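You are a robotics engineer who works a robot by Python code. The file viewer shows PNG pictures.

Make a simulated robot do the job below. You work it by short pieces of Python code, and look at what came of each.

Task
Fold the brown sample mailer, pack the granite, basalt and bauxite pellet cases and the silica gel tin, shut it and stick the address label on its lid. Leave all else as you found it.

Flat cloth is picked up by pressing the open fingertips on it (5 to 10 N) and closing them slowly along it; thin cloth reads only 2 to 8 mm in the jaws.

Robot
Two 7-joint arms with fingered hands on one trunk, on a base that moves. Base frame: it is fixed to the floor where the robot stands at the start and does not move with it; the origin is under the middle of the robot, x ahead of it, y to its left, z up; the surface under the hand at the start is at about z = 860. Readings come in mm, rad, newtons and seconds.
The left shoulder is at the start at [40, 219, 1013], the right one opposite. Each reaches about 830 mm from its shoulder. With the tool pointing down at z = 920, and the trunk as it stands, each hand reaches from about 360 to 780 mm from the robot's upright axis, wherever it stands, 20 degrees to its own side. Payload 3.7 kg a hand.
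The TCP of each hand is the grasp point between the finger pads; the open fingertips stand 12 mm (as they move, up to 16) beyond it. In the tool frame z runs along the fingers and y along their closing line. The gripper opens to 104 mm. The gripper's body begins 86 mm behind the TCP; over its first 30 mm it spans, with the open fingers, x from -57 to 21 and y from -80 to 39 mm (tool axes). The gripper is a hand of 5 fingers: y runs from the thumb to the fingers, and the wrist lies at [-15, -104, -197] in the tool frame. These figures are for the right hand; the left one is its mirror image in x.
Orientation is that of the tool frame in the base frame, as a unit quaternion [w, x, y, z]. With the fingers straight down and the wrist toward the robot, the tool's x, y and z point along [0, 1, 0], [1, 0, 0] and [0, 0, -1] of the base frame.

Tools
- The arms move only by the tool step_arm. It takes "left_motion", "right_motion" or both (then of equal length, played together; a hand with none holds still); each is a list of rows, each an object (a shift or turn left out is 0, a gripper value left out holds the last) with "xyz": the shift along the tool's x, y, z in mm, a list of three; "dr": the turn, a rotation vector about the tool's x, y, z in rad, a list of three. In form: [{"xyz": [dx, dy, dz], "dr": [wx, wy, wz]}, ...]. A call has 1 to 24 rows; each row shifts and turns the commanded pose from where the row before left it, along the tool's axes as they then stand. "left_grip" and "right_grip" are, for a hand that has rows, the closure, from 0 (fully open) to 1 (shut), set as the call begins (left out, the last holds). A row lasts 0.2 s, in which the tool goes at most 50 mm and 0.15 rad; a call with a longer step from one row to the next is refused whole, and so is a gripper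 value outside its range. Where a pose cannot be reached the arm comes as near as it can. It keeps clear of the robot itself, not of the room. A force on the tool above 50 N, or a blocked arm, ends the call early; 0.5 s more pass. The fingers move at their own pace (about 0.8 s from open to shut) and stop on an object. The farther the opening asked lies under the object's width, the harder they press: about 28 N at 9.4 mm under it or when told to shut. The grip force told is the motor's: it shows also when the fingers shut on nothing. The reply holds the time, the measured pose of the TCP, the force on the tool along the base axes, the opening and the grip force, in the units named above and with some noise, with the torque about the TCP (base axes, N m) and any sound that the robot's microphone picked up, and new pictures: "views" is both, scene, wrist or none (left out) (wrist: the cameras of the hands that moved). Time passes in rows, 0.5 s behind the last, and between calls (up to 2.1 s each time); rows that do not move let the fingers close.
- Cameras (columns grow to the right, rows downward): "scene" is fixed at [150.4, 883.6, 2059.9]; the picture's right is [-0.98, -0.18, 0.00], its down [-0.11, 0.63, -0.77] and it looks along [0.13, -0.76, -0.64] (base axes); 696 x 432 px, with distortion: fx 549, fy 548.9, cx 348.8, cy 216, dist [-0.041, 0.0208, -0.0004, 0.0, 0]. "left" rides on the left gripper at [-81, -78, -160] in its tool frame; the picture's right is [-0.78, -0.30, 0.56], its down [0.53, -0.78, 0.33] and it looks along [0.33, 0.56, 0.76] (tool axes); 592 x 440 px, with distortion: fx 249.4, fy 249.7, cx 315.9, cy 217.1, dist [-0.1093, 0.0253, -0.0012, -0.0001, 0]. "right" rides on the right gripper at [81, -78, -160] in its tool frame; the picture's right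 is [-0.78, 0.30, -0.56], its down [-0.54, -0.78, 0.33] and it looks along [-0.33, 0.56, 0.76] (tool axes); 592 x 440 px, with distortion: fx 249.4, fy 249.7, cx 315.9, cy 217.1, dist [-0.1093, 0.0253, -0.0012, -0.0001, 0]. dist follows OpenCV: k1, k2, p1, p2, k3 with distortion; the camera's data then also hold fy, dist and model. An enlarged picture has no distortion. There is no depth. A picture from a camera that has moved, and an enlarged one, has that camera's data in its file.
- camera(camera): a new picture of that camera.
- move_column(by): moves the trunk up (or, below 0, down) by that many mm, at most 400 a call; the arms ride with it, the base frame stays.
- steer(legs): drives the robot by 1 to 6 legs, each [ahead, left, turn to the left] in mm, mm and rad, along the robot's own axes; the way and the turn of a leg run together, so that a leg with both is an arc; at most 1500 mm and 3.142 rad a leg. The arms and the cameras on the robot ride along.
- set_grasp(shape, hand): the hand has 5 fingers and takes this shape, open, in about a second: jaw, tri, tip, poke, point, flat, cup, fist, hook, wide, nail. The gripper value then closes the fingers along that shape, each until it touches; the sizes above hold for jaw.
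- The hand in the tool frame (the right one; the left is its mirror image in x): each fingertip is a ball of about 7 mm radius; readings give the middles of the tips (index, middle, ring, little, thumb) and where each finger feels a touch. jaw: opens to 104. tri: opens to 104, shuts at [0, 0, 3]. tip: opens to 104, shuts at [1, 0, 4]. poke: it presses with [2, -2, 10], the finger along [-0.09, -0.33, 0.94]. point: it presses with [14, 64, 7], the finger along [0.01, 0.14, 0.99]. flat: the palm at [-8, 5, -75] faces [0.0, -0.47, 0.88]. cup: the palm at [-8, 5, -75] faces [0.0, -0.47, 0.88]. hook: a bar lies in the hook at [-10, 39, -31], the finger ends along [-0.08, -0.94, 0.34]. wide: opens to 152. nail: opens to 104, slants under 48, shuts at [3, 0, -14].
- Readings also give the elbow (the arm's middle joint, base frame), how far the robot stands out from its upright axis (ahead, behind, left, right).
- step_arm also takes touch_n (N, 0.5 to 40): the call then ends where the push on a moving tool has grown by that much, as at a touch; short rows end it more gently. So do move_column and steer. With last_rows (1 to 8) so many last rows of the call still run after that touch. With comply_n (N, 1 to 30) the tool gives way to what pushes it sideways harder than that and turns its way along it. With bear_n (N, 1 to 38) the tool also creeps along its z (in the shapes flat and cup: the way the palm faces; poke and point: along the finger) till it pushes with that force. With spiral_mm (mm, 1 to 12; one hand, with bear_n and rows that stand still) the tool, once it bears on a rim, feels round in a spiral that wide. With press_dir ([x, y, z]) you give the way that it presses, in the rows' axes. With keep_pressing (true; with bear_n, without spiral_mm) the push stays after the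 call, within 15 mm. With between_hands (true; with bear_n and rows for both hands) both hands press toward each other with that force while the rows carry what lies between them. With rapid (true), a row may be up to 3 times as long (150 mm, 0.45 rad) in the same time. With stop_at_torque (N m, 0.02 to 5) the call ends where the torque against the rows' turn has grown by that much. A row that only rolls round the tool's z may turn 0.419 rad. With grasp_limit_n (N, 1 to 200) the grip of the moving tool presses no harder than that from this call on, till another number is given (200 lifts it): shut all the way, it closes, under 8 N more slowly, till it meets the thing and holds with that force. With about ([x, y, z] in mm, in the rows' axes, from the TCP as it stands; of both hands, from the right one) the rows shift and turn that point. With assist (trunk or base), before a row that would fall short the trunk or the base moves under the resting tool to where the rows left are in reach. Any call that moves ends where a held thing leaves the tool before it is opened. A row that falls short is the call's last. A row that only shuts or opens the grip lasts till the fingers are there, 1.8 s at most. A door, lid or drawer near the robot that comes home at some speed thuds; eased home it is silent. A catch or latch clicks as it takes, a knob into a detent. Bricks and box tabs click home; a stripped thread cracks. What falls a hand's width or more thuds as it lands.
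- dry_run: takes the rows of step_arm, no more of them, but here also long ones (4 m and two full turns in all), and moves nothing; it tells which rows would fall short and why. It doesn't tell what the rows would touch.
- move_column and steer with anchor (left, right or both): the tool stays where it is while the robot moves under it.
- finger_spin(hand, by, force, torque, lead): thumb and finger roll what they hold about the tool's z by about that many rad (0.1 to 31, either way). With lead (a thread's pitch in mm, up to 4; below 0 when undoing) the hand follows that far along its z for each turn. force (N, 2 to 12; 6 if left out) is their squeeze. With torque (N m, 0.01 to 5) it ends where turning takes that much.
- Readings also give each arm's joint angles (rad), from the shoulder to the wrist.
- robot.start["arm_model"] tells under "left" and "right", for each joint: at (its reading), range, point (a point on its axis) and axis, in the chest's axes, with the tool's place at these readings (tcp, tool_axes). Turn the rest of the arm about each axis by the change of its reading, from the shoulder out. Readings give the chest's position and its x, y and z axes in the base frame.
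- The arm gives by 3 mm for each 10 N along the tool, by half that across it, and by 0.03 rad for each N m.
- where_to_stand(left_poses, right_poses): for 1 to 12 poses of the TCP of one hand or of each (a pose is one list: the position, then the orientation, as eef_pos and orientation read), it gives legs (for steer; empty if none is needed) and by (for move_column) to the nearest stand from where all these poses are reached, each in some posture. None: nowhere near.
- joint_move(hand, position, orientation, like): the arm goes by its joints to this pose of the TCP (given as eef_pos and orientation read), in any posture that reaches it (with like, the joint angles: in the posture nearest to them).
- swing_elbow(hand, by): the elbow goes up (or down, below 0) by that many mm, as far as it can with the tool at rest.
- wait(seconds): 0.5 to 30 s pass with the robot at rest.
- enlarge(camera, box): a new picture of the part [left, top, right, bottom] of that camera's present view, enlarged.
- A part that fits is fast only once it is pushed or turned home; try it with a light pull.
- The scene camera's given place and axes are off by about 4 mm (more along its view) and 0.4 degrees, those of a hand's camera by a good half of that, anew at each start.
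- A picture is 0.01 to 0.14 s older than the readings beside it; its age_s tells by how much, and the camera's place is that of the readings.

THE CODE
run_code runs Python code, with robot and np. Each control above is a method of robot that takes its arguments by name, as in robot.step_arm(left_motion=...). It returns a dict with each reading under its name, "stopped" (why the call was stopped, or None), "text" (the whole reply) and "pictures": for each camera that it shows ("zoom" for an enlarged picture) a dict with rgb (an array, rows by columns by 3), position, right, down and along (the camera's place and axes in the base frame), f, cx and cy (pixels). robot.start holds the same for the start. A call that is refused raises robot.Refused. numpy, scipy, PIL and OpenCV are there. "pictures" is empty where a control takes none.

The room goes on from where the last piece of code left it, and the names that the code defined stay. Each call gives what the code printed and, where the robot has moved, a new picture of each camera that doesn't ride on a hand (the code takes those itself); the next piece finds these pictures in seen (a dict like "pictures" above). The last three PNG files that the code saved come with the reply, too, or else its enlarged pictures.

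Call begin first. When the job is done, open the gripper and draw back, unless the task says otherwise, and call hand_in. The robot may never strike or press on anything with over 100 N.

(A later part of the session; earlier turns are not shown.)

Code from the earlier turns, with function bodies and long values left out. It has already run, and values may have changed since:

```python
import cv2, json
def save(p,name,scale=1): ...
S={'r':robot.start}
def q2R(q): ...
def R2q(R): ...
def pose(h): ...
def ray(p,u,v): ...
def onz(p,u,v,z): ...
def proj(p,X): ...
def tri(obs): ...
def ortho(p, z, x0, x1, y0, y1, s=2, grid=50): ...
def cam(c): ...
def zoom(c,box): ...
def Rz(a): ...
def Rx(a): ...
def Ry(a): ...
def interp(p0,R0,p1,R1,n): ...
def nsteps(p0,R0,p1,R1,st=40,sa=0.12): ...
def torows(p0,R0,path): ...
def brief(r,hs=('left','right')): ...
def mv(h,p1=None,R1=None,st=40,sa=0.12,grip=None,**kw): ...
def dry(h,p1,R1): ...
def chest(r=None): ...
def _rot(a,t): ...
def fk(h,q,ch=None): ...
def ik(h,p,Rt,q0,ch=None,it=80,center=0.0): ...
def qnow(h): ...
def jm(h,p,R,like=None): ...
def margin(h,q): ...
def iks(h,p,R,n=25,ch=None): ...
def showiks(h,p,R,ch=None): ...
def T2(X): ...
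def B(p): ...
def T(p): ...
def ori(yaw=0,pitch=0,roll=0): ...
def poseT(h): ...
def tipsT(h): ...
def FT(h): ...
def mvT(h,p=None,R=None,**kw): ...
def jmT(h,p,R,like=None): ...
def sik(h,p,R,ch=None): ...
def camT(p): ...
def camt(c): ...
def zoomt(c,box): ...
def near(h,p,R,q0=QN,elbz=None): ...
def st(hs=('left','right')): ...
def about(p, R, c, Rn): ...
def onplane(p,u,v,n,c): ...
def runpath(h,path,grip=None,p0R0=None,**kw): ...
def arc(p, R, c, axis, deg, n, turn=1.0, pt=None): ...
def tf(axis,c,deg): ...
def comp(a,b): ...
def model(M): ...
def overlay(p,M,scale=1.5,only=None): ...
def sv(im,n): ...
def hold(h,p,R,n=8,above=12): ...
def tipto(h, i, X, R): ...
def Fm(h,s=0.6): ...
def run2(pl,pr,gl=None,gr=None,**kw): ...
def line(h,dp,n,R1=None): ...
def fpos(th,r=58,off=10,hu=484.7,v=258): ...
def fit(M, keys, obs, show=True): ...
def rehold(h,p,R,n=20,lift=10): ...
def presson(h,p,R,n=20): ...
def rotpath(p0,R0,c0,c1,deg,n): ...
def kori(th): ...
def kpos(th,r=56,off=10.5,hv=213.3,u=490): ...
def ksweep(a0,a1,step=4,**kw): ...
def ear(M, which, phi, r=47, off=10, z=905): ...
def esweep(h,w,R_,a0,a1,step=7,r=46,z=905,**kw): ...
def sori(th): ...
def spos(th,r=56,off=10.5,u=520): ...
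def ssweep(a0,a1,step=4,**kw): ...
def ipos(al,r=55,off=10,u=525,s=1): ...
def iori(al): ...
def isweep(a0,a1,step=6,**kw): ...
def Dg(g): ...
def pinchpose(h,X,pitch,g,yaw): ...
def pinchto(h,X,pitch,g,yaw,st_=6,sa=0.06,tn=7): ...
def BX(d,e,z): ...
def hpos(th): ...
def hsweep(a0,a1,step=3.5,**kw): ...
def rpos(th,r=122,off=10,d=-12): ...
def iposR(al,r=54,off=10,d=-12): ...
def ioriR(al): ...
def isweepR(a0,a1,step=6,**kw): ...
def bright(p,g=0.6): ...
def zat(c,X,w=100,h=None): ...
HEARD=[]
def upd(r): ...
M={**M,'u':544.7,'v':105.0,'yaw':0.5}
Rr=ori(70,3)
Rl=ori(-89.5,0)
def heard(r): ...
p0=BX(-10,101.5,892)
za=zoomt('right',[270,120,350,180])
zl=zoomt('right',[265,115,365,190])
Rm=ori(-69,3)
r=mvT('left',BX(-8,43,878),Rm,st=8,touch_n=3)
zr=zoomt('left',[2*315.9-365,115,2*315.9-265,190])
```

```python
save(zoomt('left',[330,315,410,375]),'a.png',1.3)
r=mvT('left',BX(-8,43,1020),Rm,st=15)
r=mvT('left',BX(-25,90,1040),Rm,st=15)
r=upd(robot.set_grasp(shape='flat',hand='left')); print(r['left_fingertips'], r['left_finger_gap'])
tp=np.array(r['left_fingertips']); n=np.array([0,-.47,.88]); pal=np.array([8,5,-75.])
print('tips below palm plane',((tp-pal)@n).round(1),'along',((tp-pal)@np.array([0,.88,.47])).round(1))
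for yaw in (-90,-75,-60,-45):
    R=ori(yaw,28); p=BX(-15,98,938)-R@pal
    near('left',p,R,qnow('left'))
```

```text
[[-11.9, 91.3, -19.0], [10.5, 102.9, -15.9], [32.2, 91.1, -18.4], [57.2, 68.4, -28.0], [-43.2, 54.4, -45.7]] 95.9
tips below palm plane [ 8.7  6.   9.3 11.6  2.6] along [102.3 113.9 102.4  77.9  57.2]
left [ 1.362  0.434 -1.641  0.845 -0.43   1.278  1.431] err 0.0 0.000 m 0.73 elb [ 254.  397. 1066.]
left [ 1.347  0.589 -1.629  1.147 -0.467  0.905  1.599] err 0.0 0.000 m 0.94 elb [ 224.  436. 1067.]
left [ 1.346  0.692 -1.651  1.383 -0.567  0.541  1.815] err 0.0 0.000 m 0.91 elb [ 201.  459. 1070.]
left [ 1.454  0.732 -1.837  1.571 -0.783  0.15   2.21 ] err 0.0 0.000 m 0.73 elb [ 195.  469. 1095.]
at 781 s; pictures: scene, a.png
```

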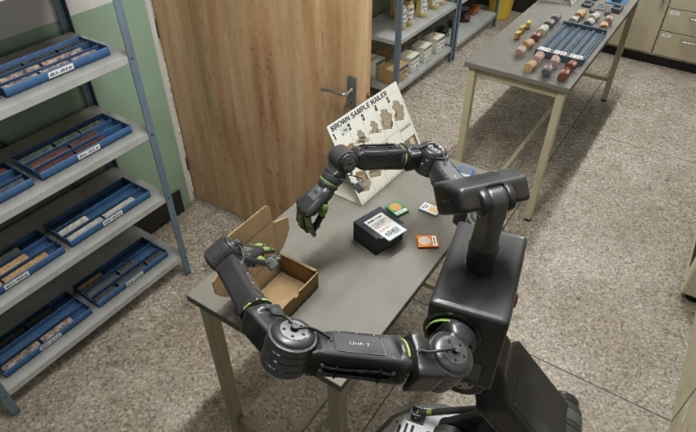

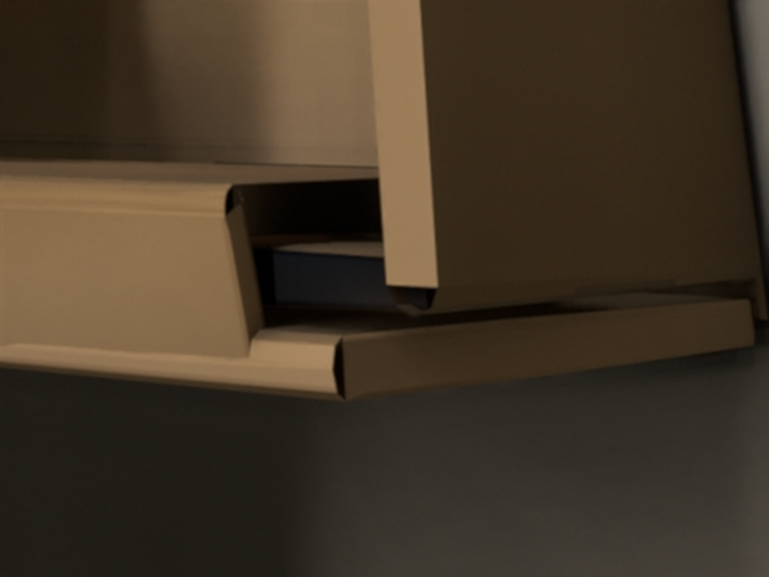

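```python
Rp=ori(-76,29); pp=lambda d,e,z: BX(d,e,z)-Rp@pal
r=mvT('left',pp(-17,98,1010),Rp,st=15,sa=0.1); st('left')
r=mvT('left',pp(-17,98,968),Rp,st=6,touch_n=3); st('left'); print((tipsT('left')-[M['u'],M['v'],0]).round(1))
r=mvT('right',BX(-50,-130,975),ori(70,10),st=15); st('right')
pr=camt('right'); save(pr,'a.png',1.6); save(zat('right',BX(0,98,935),110),'b.png',1.5)
save(camt('left'),'c.png',1.6)
```

```text
left flat p [525.6 171.9 940.8] z [ 0.12 -0.48 -0.87] y [ 0.21 -0.84  0.49] F [-0.4 -0.4 -0.2] gap 0.0 gf 0.1 idx [ 531.8   98.6 1011.9] th [ 493.2  136.  1010.3] qm 0.91 elb [ 215.  451. 1108.]
left flat p [527.6 168.2 900.2] z [ 0.11 -0.47 -0.88] y [ 0.21 -0.85  0.48] F [ 0.1 -0.7  0. ] gap 0.0 gf 0.0 idx [533.9  94.1 970.5] th [496.  131.9 968.9] qm 0.91 elb [ 223.  439. 1087.]
[[-10.8 -10.9 970.5]
 [ 13.  -16.5 967.5]
 [ 32.6  -0.7 968.1]
 [ 46.6  29.1 964.5]
 [-48.7  26.9 968.9]]
right jaw p [495.7 -24.  975.6] z [ 0.07  0.16 -0.98] y [0.34 0.93 0.18] F [-0.3 -0.1 -0.6] gap 0.0 gf 28.0 idx [491.2 -16.5 972.4] th [498.  -21.  976.6] qm 0.57 elb [ 324. -411. 1111.]
at 786 s; pictures: scene, a.png, b.png, c.png
```

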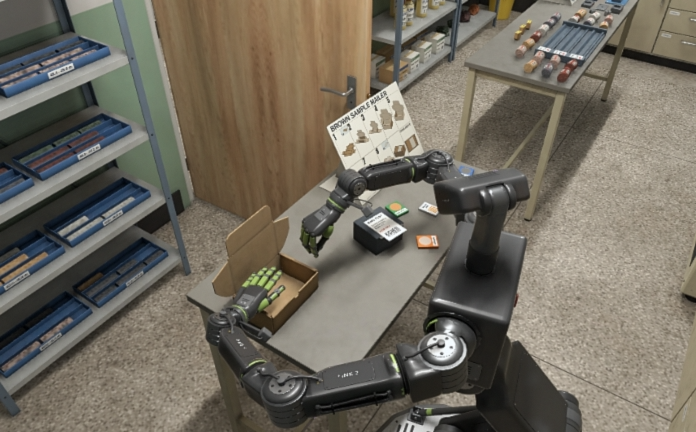

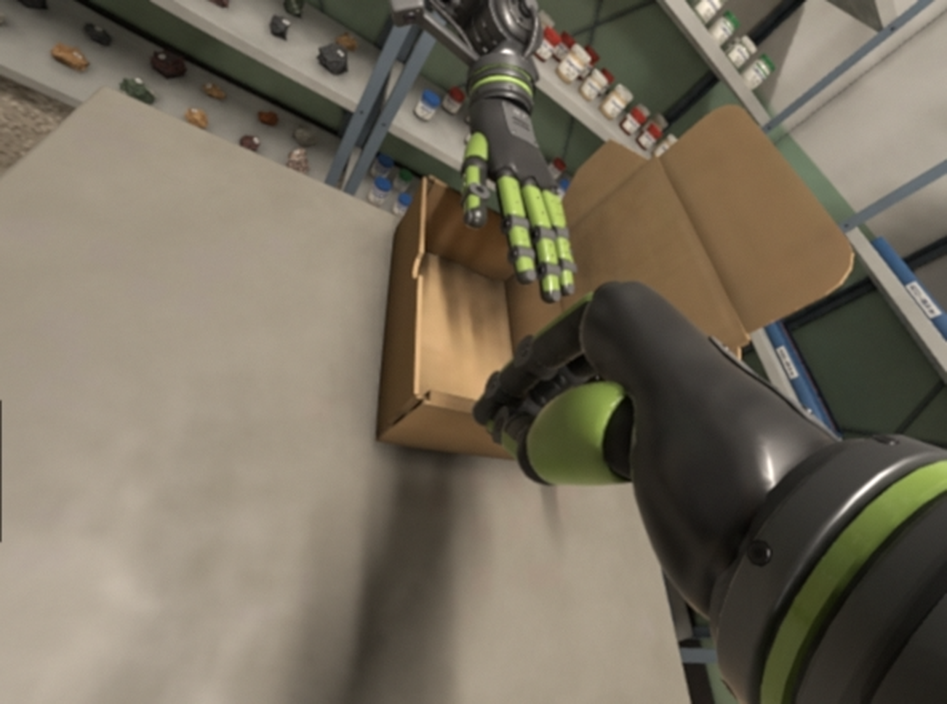

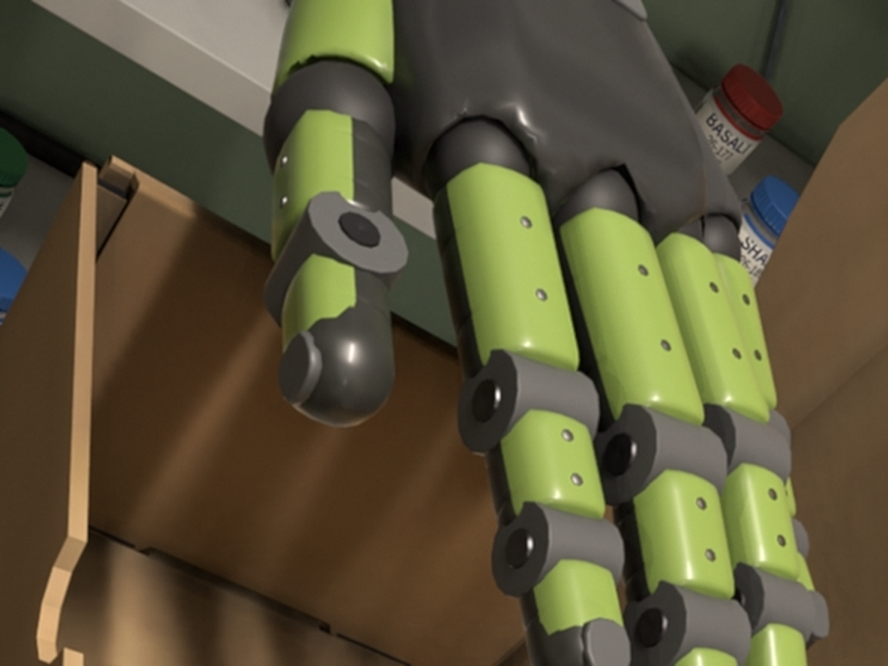

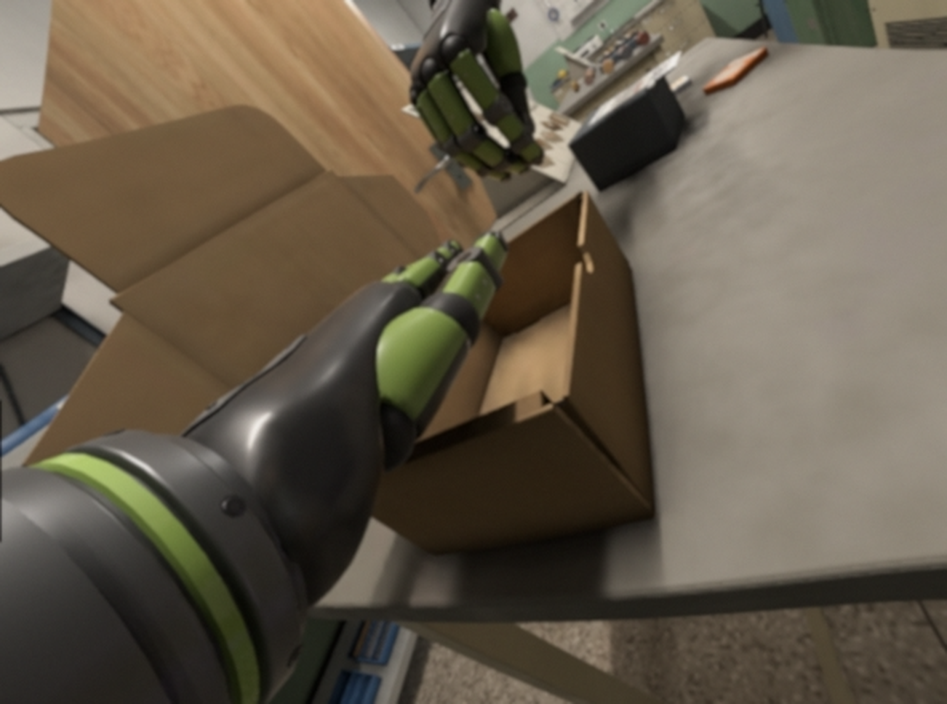

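```python
Rp=ori(-76,28)
r=mvT('left',pp(-17,98,930),Rp,st=2,touch_n=2.5); st('left'); print(r['stopped'])
p,R=poseT('left'); print('palm',(p+R@pal).round(1))
zs=[zat('right',BX(0,94,865),50)]
p0=p.copy()
for k in range(1,8):
    r=mvT('left',p0+[0,-0.5*k,-1.3*k],Rp,st=0.7); 
    r=upd(robot.step_arm(left_motion=[{}]*3)); F=FT('left')
    print(k,'F',F.round(1),(poseT('left')[0]-p0).round(1),r.get('left_touch'))
    if F[2]>20 or HEARD: break
zs.append(zat('right',BX(0,94,865),50))
save(zs[0],'a.png',1.3); save(zs[1],'b.png',1.3); save(camt('left'),'c.png',1.6)
```

```text
left flat p [528.  171.4 878. ] z [ 0.11 -0.45 -0.88] y [ 0.21 -0.86  0.47] F [-1.2 -0.3  0.6] gap 0.0 gf 0.1 idx [534.4  96.3 947.2] th [495.1 133.9 946.3] qm 0.91 elb [ 224.  435. 1074.]
STOPPED: stopped in row 14 (left hand): the force on the tool changed by as much as was asked; the commanded pose now lies on the row's line, as far along as the tool got
  >> left_touch: [-, -, -, -, [-18.8, -4.1, -70.4]] | stopped in row 14 (left hand): the force on the tool changed by as much as was asked; the commanded pose now lies on the row's line, as far along as the tool got
stopped in row 14 (left hand): the force on the tool changed by as much as was asked; the commanded pose now lies on the row's line, as far along as the tool got
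palm [528.5 203.  946.6]
1 F [-0.2  1.1  3.5] [-1.8 -1.4  0.6] [None, None, None, None, [-18.2, -5.4, -70.5]]
2 F [-0.9 -0.   7.6] [ 1.7 -0.5 -0.6] [None, None, None, None, [-18.8, -4.5, -71.6]]
3 F [ 3.2 -0.1 11.3] [-0.3 -2.5 -2.5] [None, None, None, None, [-18.8, -5.5, -71.7]]
4 F [ 0.8 -0.2 13.3] [ 1.  -0.9 -3.1] [None, None, None, None, [-19.8, -5.0, -71.5]]
5 F [ 2.5  0.7 18. ] [-0.3 -2.1 -3.7] [None, None, None, None, [-20.2, -5.8, -73.2]]
6 F [ 1.   2.  23.5] [ 0.4 -3.4 -3.2] [None, None, None, None, [-20.0, -5.9, -73.3]]
at 804 s; pictures: scene, a.png, b.png, c.png
```

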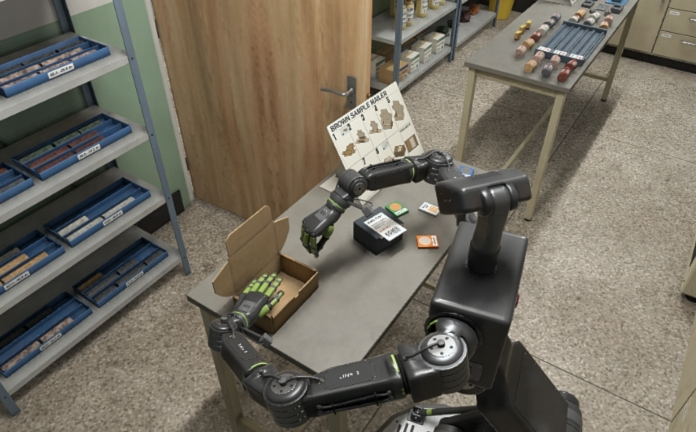

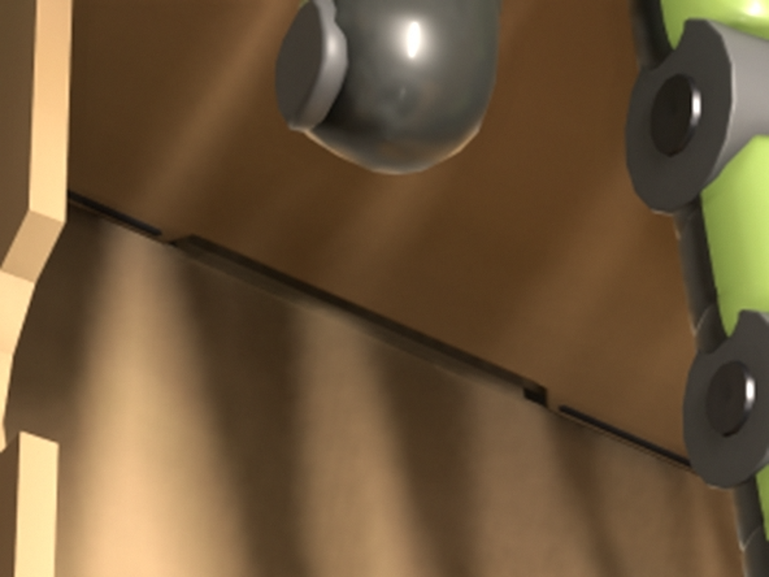

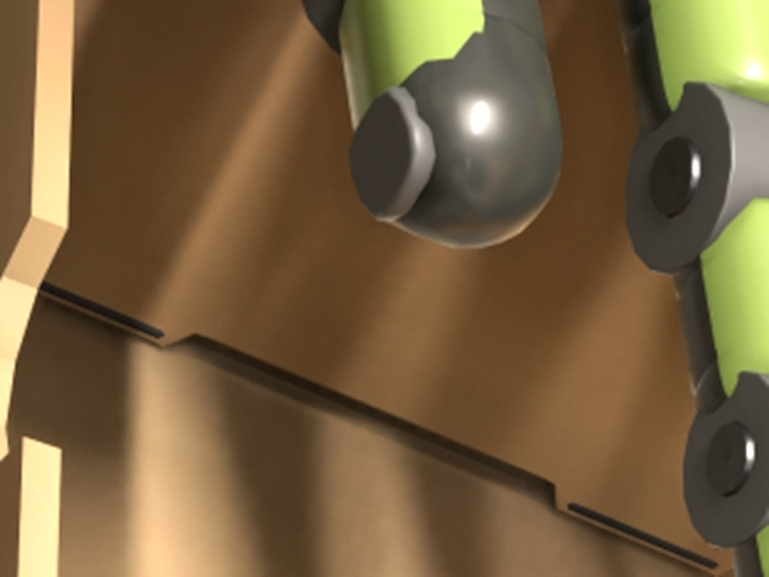

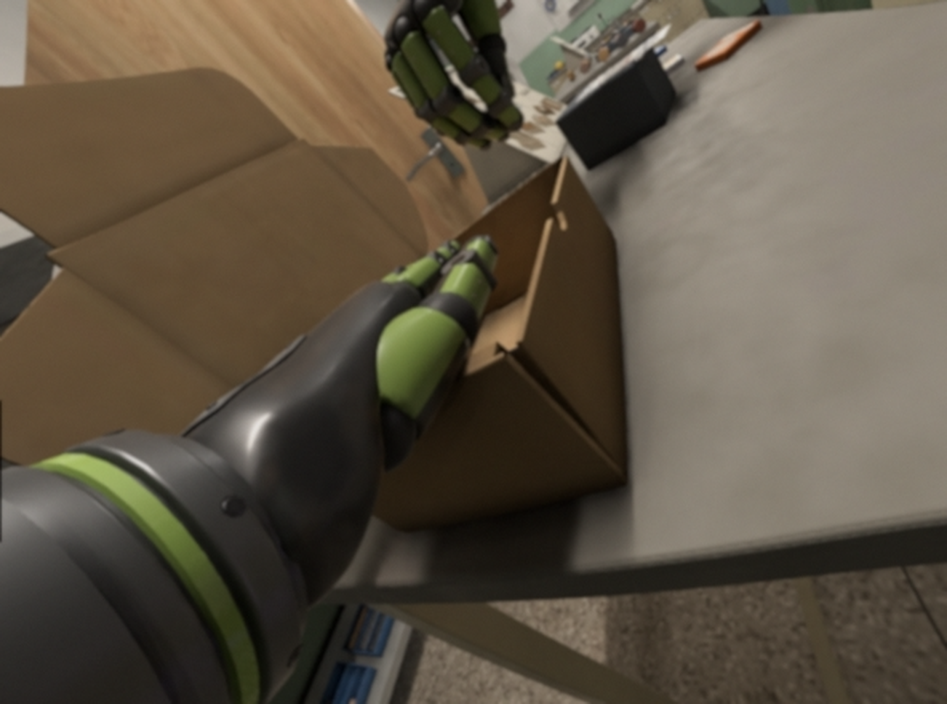

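```python
save(zoomt('left',[290,195,350,240]),'a.png',1.4)
im=zr['rgb'][:,::-1].astype(float); im=(255*(im/255)**0.5).astype(np.uint8)
sv(cv2.resize(im[60:320,40:540],None,fx=2,fy=2,interpolation=cv2.INTER_CUBIC),'b.png')
save(zat('right',BX(-62,98,935),25),'c.png',1.3)
```

```text
at 804 s; pictures: a.png, b.png, c.png
```

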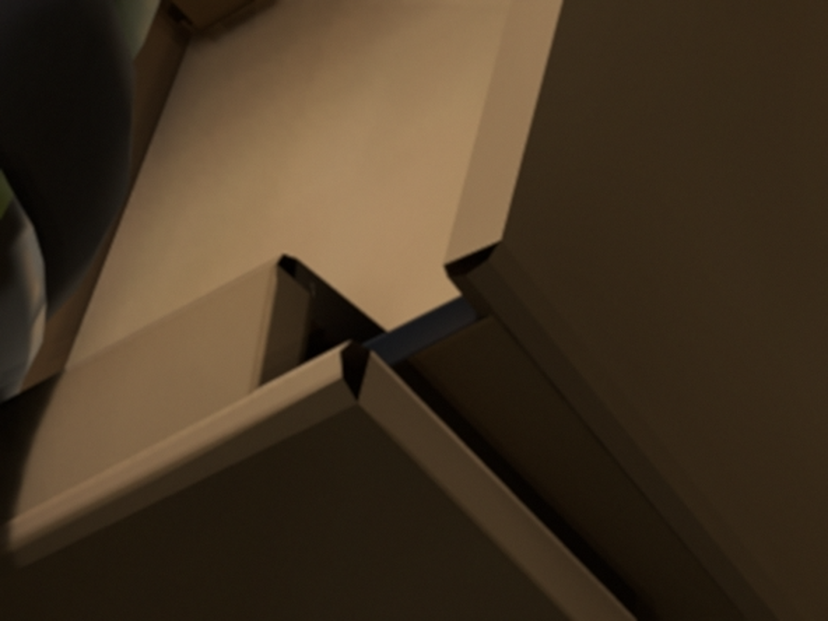

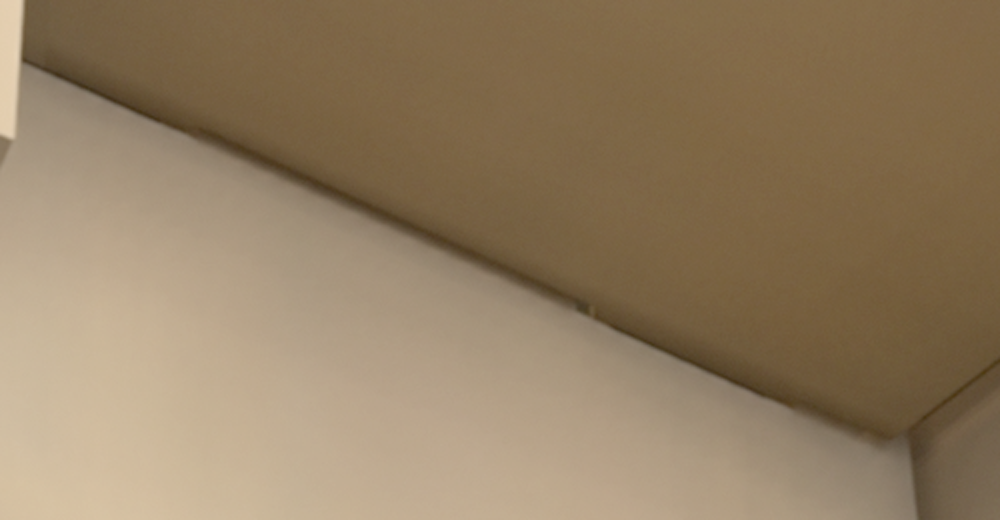

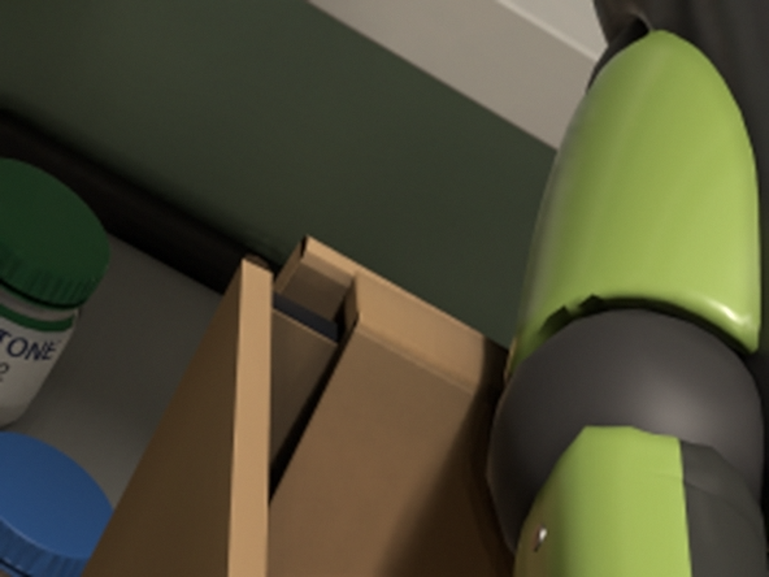

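```python
ct=np.array([-20,-5.9,-73.3])
def cmdT(h):
    return None
pc=p0+[0,-3.0,-7.8]; c=pc+Rp@ct
print('contact',c.round(1))
ims=[]
def tile(): 
    return np.hstack([zat('right',BX(-58,98,933),22)['rgb'],zat('right',BX(0,85,870),60)['rgb']])
for pit in (23,18,14):
    R=ori(-76,pit); r=mvT('left',c-R@ct,R,st=3,sa=0.03)
    r=upd(robot.step_arm(left_motion=[{}]*3)); F=FT('left')
    print(pit,'F',F.round(1),r.get('left_touch'),(tipsT('left')-[M['u'],M['v'],0]).round()[[3,4]].tolist())
    if r['stopped'] or F[2]>36: break
sv(tile(),'a.png')
for k in range(1,6):
    if F[2]>33: break
    c=c+[0,-0.3,-1.2]; r=mvT('left',c-R@ct,R,st=0.7)
    r=upd(robot.step_arm(left_motion=[{}]*3)); F=FT('left')
    print(k,'F',F.round(1),r.get('left_touch'))
sv(tile(),'b.png'); save(zat('left',BX(-60,98,935),25),'c.png',1.3)
```

```text
contact [499.  202.  932.2]
23 F [-1.7  1.4 29.8] [None, None, None, None, [-17.7, -5.0, -73.9]] [[47.0, 30.0, 929.0], [-46.0, 27.0, 937.0]]
18 F [-0.4  2.8 35.7] [None, None, None, None, [-20.0, -5.6, -74.1]] [[48.0, 29.0, 924.0], [-42.0, 25.0, 932.0]]
14 F [ 0.7  0.3 42.6] [None, None, None, None, [-15.8, -6.8, -75.5]] [[46.0, 29.0, 917.0], [-44.0, 25.0, 927.0]]
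at 810 s; pictures: scene, a.png, b.png, c.png
```

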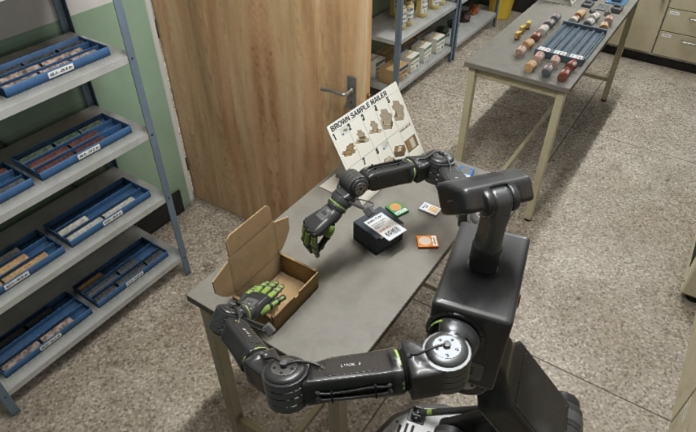

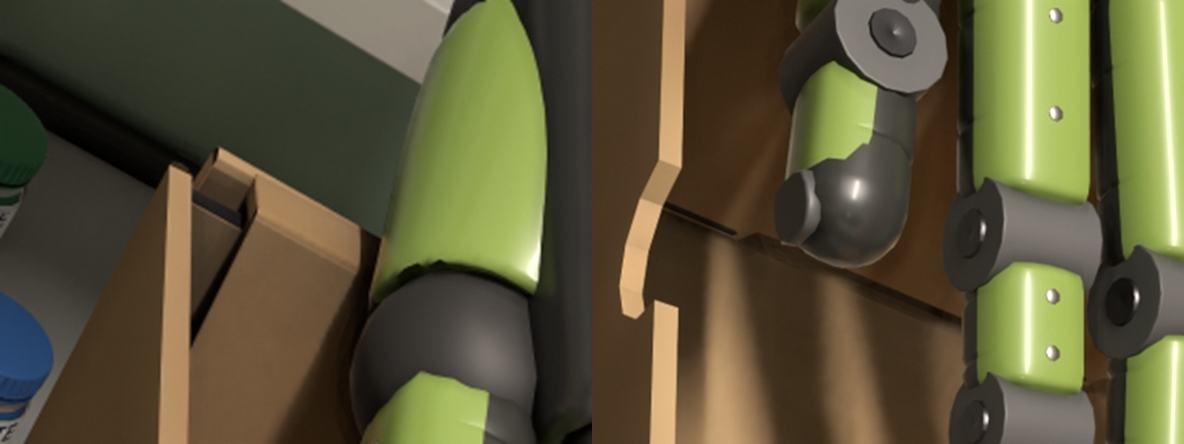

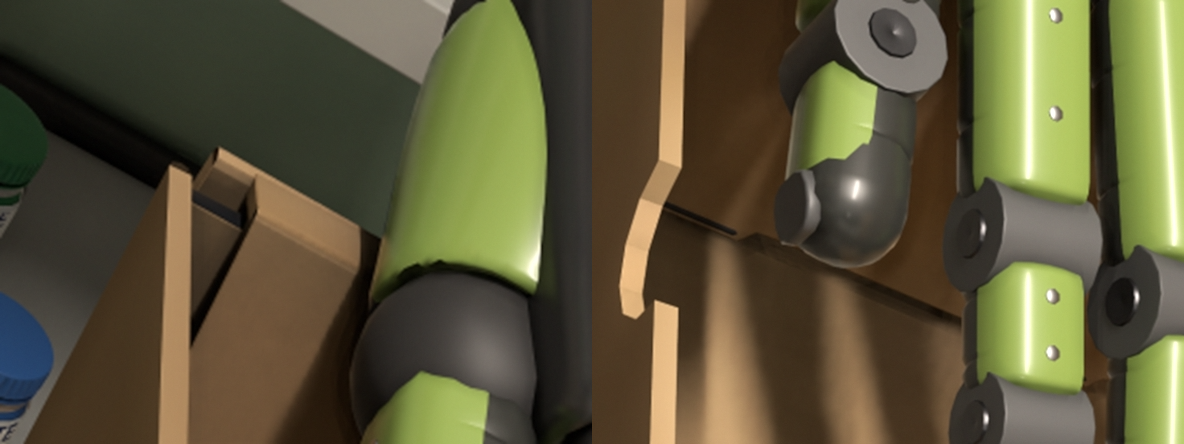

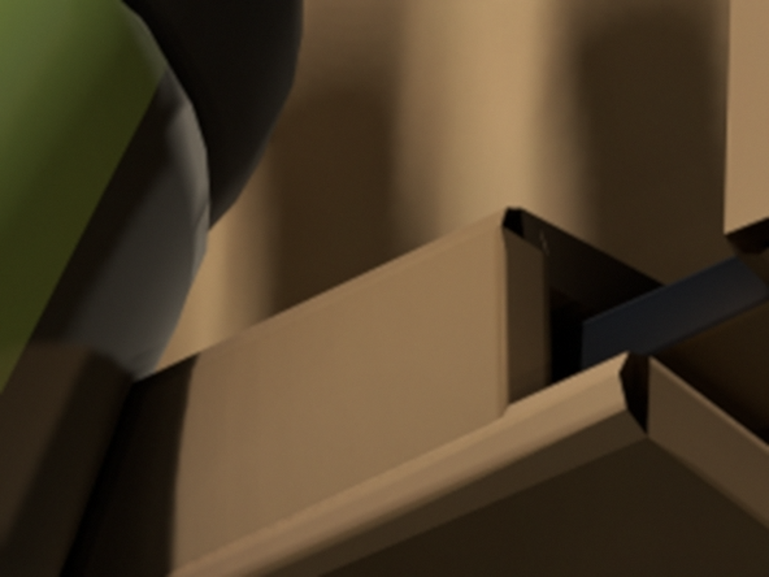

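```python
zL=zat('right',BX(0,85,870),60); zT=zat('right',BX(-58,98,933),22)
r=mvT('left',c+[0,0,25]-R@ct,R,st=4); 
r=mvT('left',pp(-17,120,1030),Rp,st=15); st('left')
z1=zat('right',BX(0,85,890),85); save(z1,'a.png',1.4)
z2=zat('right',BX(-58,98,933),22); sv(np.hstack([zT['rgb'],z2['rgb']]),'b.png')
save(zat('left',BX(-30,90,915),70),'c.png',1.3)
```

```text
left flat p [522.3 193.6 955.5] z [ 0.12 -0.46 -0.88] y [ 0.21 -0.86  0.48] F [-0.5  0.1 -0.1] gap 0.0 gf 0.0 idx [ 527.7  119.  1025.2] th [ 489.   156.1 1023.6] qm 0.92 elb [ 209.  456. 1115.]
at 813 s; pictures: scene, a.png, b.png, c.png
```

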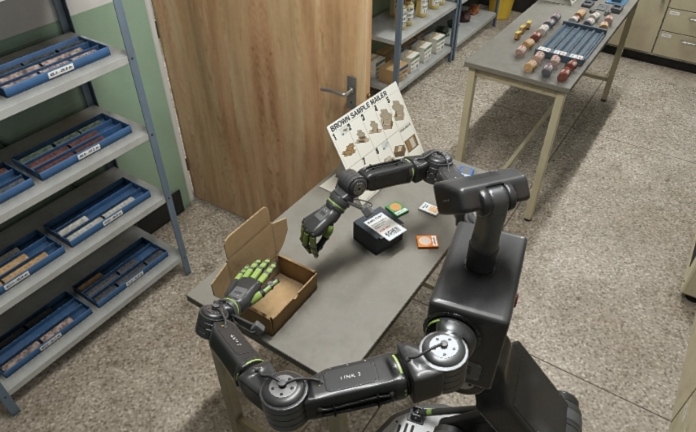

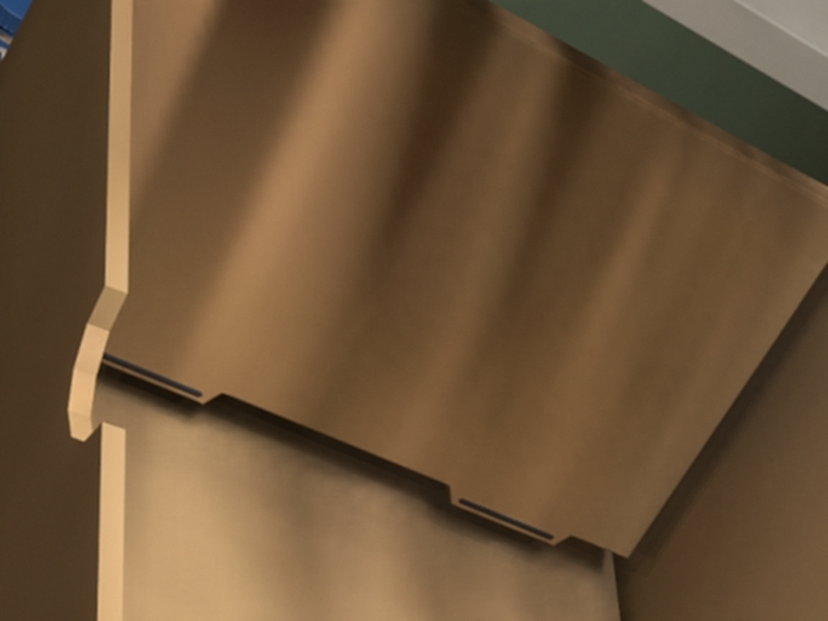

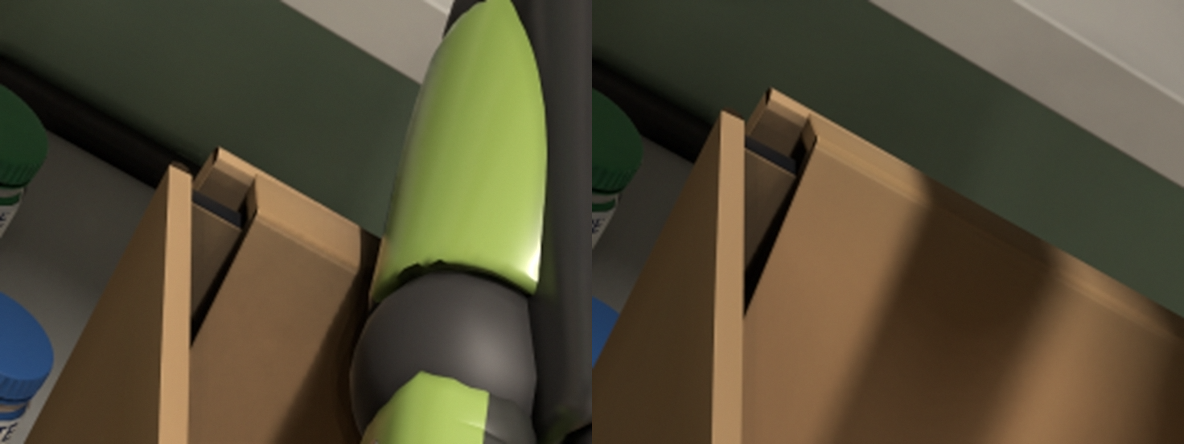

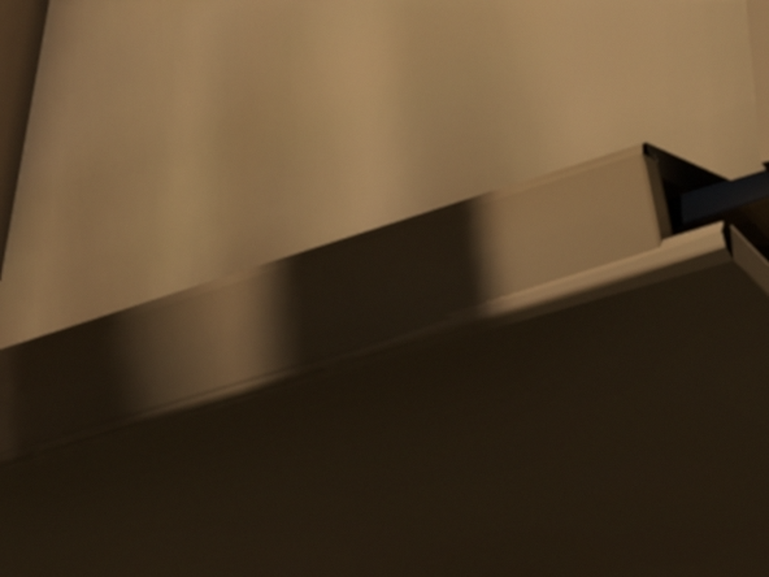

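```python
r=mvT('left',BX(-15,100,1030),ori(-89,0),st=15,sa=0.1)
r=upd(robot.set_grasp(shape='jaw',hand='left'))
r=upd(robot.step_arm(left_motion=[{}]*3,left_grip=0.35))
r=mvT('right',BX(-8,-45,990),ori(70,3),st=12)
pr=camt('right'); pl=camt('left')
sv(overlay(pr,M,2,only=['base','F','K']),'a.png'); sv(overlay(pl,M,2,only=['base','F','K']),'b.png')
```

```text
at 819 s; pictures: scene, a.png, b.png
```

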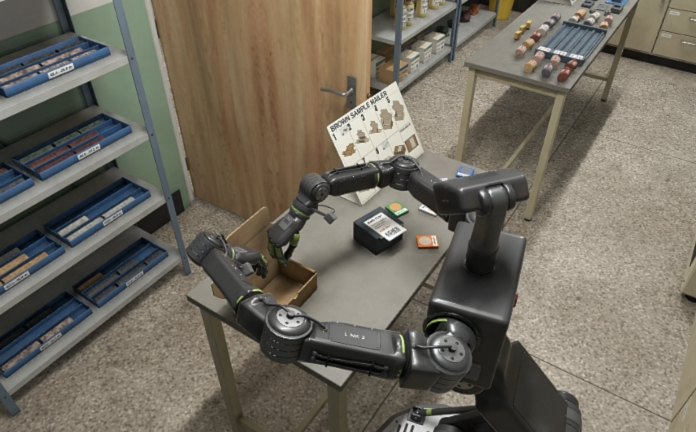

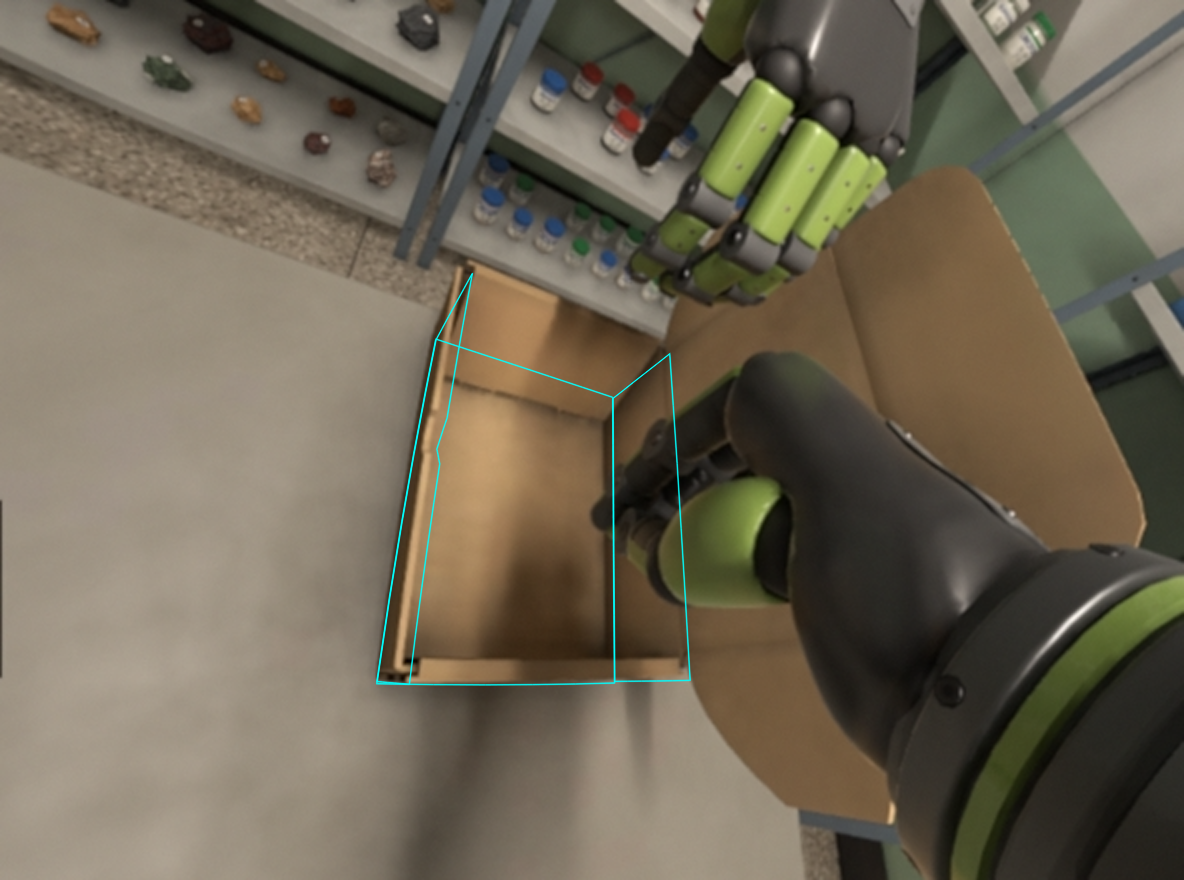

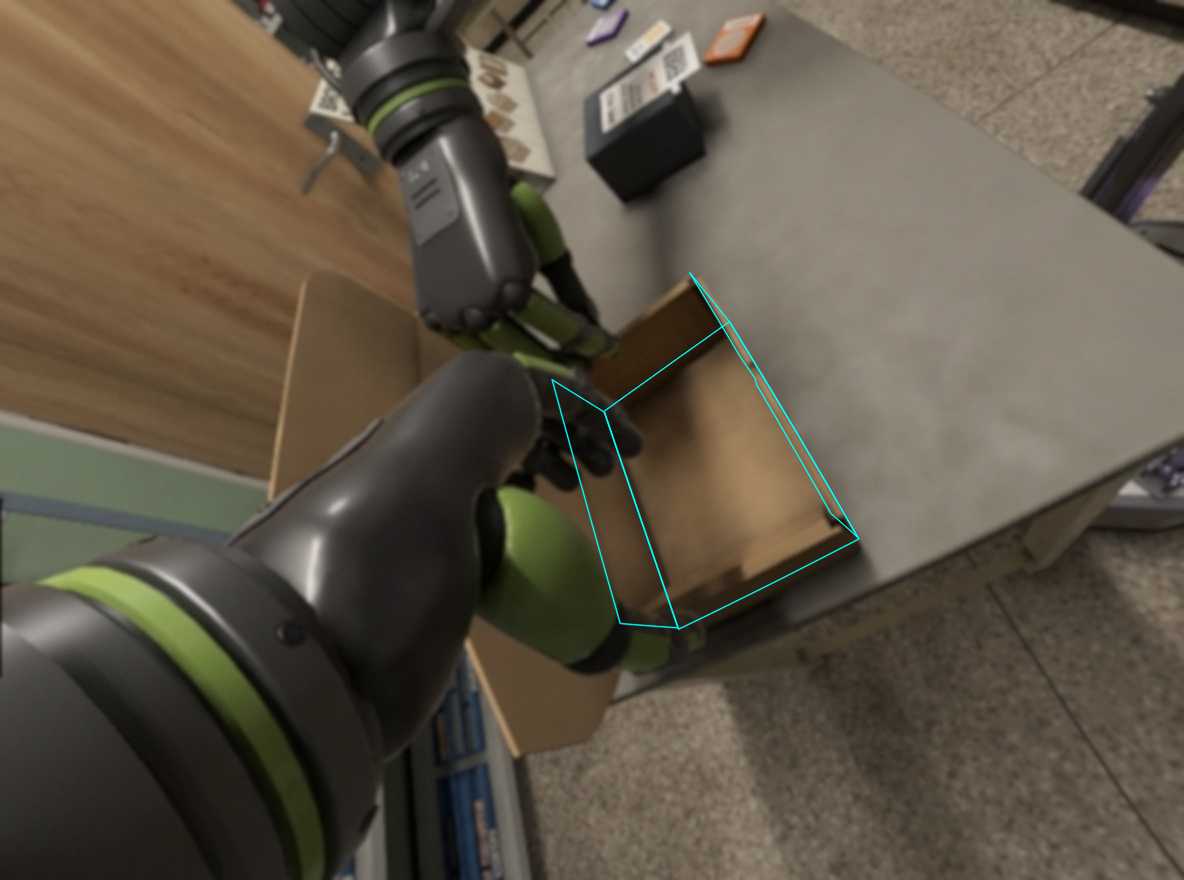

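```python
M={**M,'u':543.5,'v':107.5,'yaw':1.3}
r=mvT('right',BX(-8,-45,888),Rr,st=8,touch_n=4)
presson('right',BX(-8,-45,874),Rr,22)
Rl=ori(-88.7,0)
r=mvT('left',BX(-10,94,985),Rl,st=12,grip=0.45); 
r=mvT('left',BX(-10,94,897),Rl,st=5,touch_n=3); st('left')
ims=[]
def tabs(): return zoomt('right',[265,115,365,190])['rgb']
for g,e in ((.65,114),(.75,113.5),(.83,113)):
    s_=pinchto('left',BX(-10,e,895),0,g,-88.7,st_=5,tn=12)
    r=upd(robot.step_arm(left_motion=[{}]*3)); print('   F',FT('left').round(1),'gap',r['left_finger_gap'],'gf',r['left_grasp_force'],r.get('left_touch'))
    if s_: break
ims.append(tabs())
for g in (.92,1.0):
    r=mvT('left',BX(-10,101,897),Rl,st=3,grip=g)
    r=upd(robot.step_arm(left_motion=[{}]*5)); print('g',g,'F',FT('left').round(1),'gap',r['left_finger_gap'],'gf',r['left_grasp_force'])
    ims.append(tabs())
r=mvT('left',BX(-10,103,897),Rl,st=0.5,grip=0.85)
r=upd(robot.step_arm(left_motion=[{}]*4)); print('F',FT('left').round(1),'gap',r['left_finger_gap'])
ims.append(tabs())
sv(np.vstack([np.hstack(ims[:2]),np.hstack(ims[2:])]),'a.png')
```

```text
right jaw p [536.1  65.8 872.1] z [ 0.02  0.06 -1.  ] y [0.34 0.94 0.07] F [-3.3 -1.9 20.5] gap 0.0 gf 27.8 idx [530.5  70.1 869.2] th [538.6  68.3 871.7] qm 0.94 elb [ 379. -314. 1072.]
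  >> left_mean force: [-0.1, 0.03, -0.07] | right_mean force: [-3.34, -0.64, 18.04] | right_still pressing with: 22
left jaw p [530.1 201.5 898.7] z [-0.    0.01 -1.  ] y [ 0.02 -1.   -0.01] F [ 0.1 -0.4 -1.1] gap 56.9 gf 0.2 idx [524.5 166.8 894.4] th [529.  239.  895.6] qm 0.69 elb [ 266.  384. 1149.]
  >> right_still pressing with: 22
pitch 0 g 0.65 th [532.3 222.1 894.3] idx [526.9 172.5 894.1] mid [544.2 167.9 893.6] F [ 0.   1.2 -0.7] gap 39.1 gf 9.7  []
   F [ 0.  -0.8  0.1] gap 36.0 gf 0.0 None
pitch 0 g 0.75 th [530.8 221.7 894. ] idx [525.8 183.6 893.4] mid [543.  182.  893.2] F [ 0.8  4.7 -1.1] gap 30.5 gf 14.3  []
   F [-0.2  0.2 -0.5] gap 25.5 gf 0.2 None
pitch 0 g 0.83 th [531.1 220.6 894.1] idx [526.2 194.3 893.9] mid [542.7 194.  894.5] F [ 0.3  4.8 -0.4] gap 18.9 gf 10.9  []
   F [-0.5  1.3  0.2] gap 16.9 gf 0.1 [None, None, None, None, [0.4, -12.8, 2.8]]
g 0.92 F [-2.5  2.2 -0.2] gap 11.8 gf 11.4
g 1.0 F [1.1 5.  0.3] gap 7.9 gf 27.6
F [ 0.5  2.2 -1.4] gap 17.8
at 847 s; pictures: scene, a.png
```

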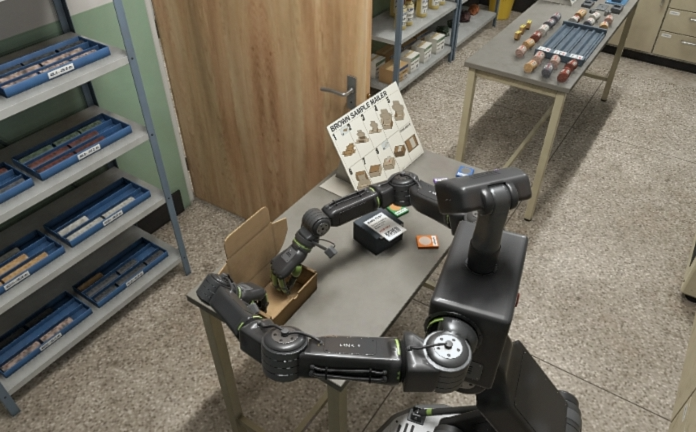

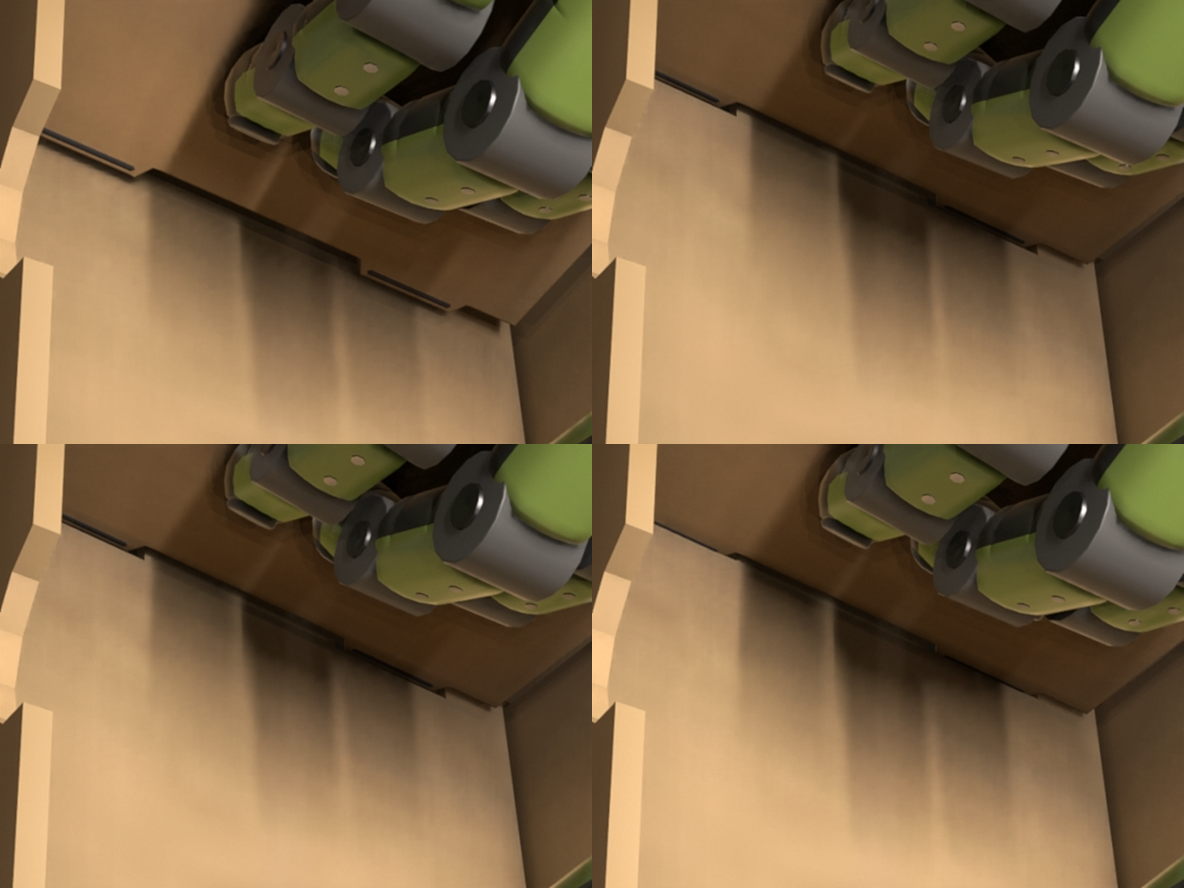

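```python
a=zoomt('right',[270,120,350,180])['rgb']
r=mvT('left',BX(-10,100,897),Rl,st=0.7,grip=0.7)
r=upd(robot.step_arm(left_motion=[{}]*4)); print('F',FT('left').round(1),'gap',r['left_finger_gap'],HEARD)
b=zoomt('right',[270,120,350,180])['rgb']
sv(cv2.resize(np.hstack([a,b]),None,fx=1.2,fy=1.2),'a.png')
sv(cv2.resize(tabs(),None,fx=1.5,fy=1.5),'b.png')
```

```text
F [-0.  -0.2  0.2] gap 29.9 []
at 849 s; pictures: scene, a.png, b.png
```

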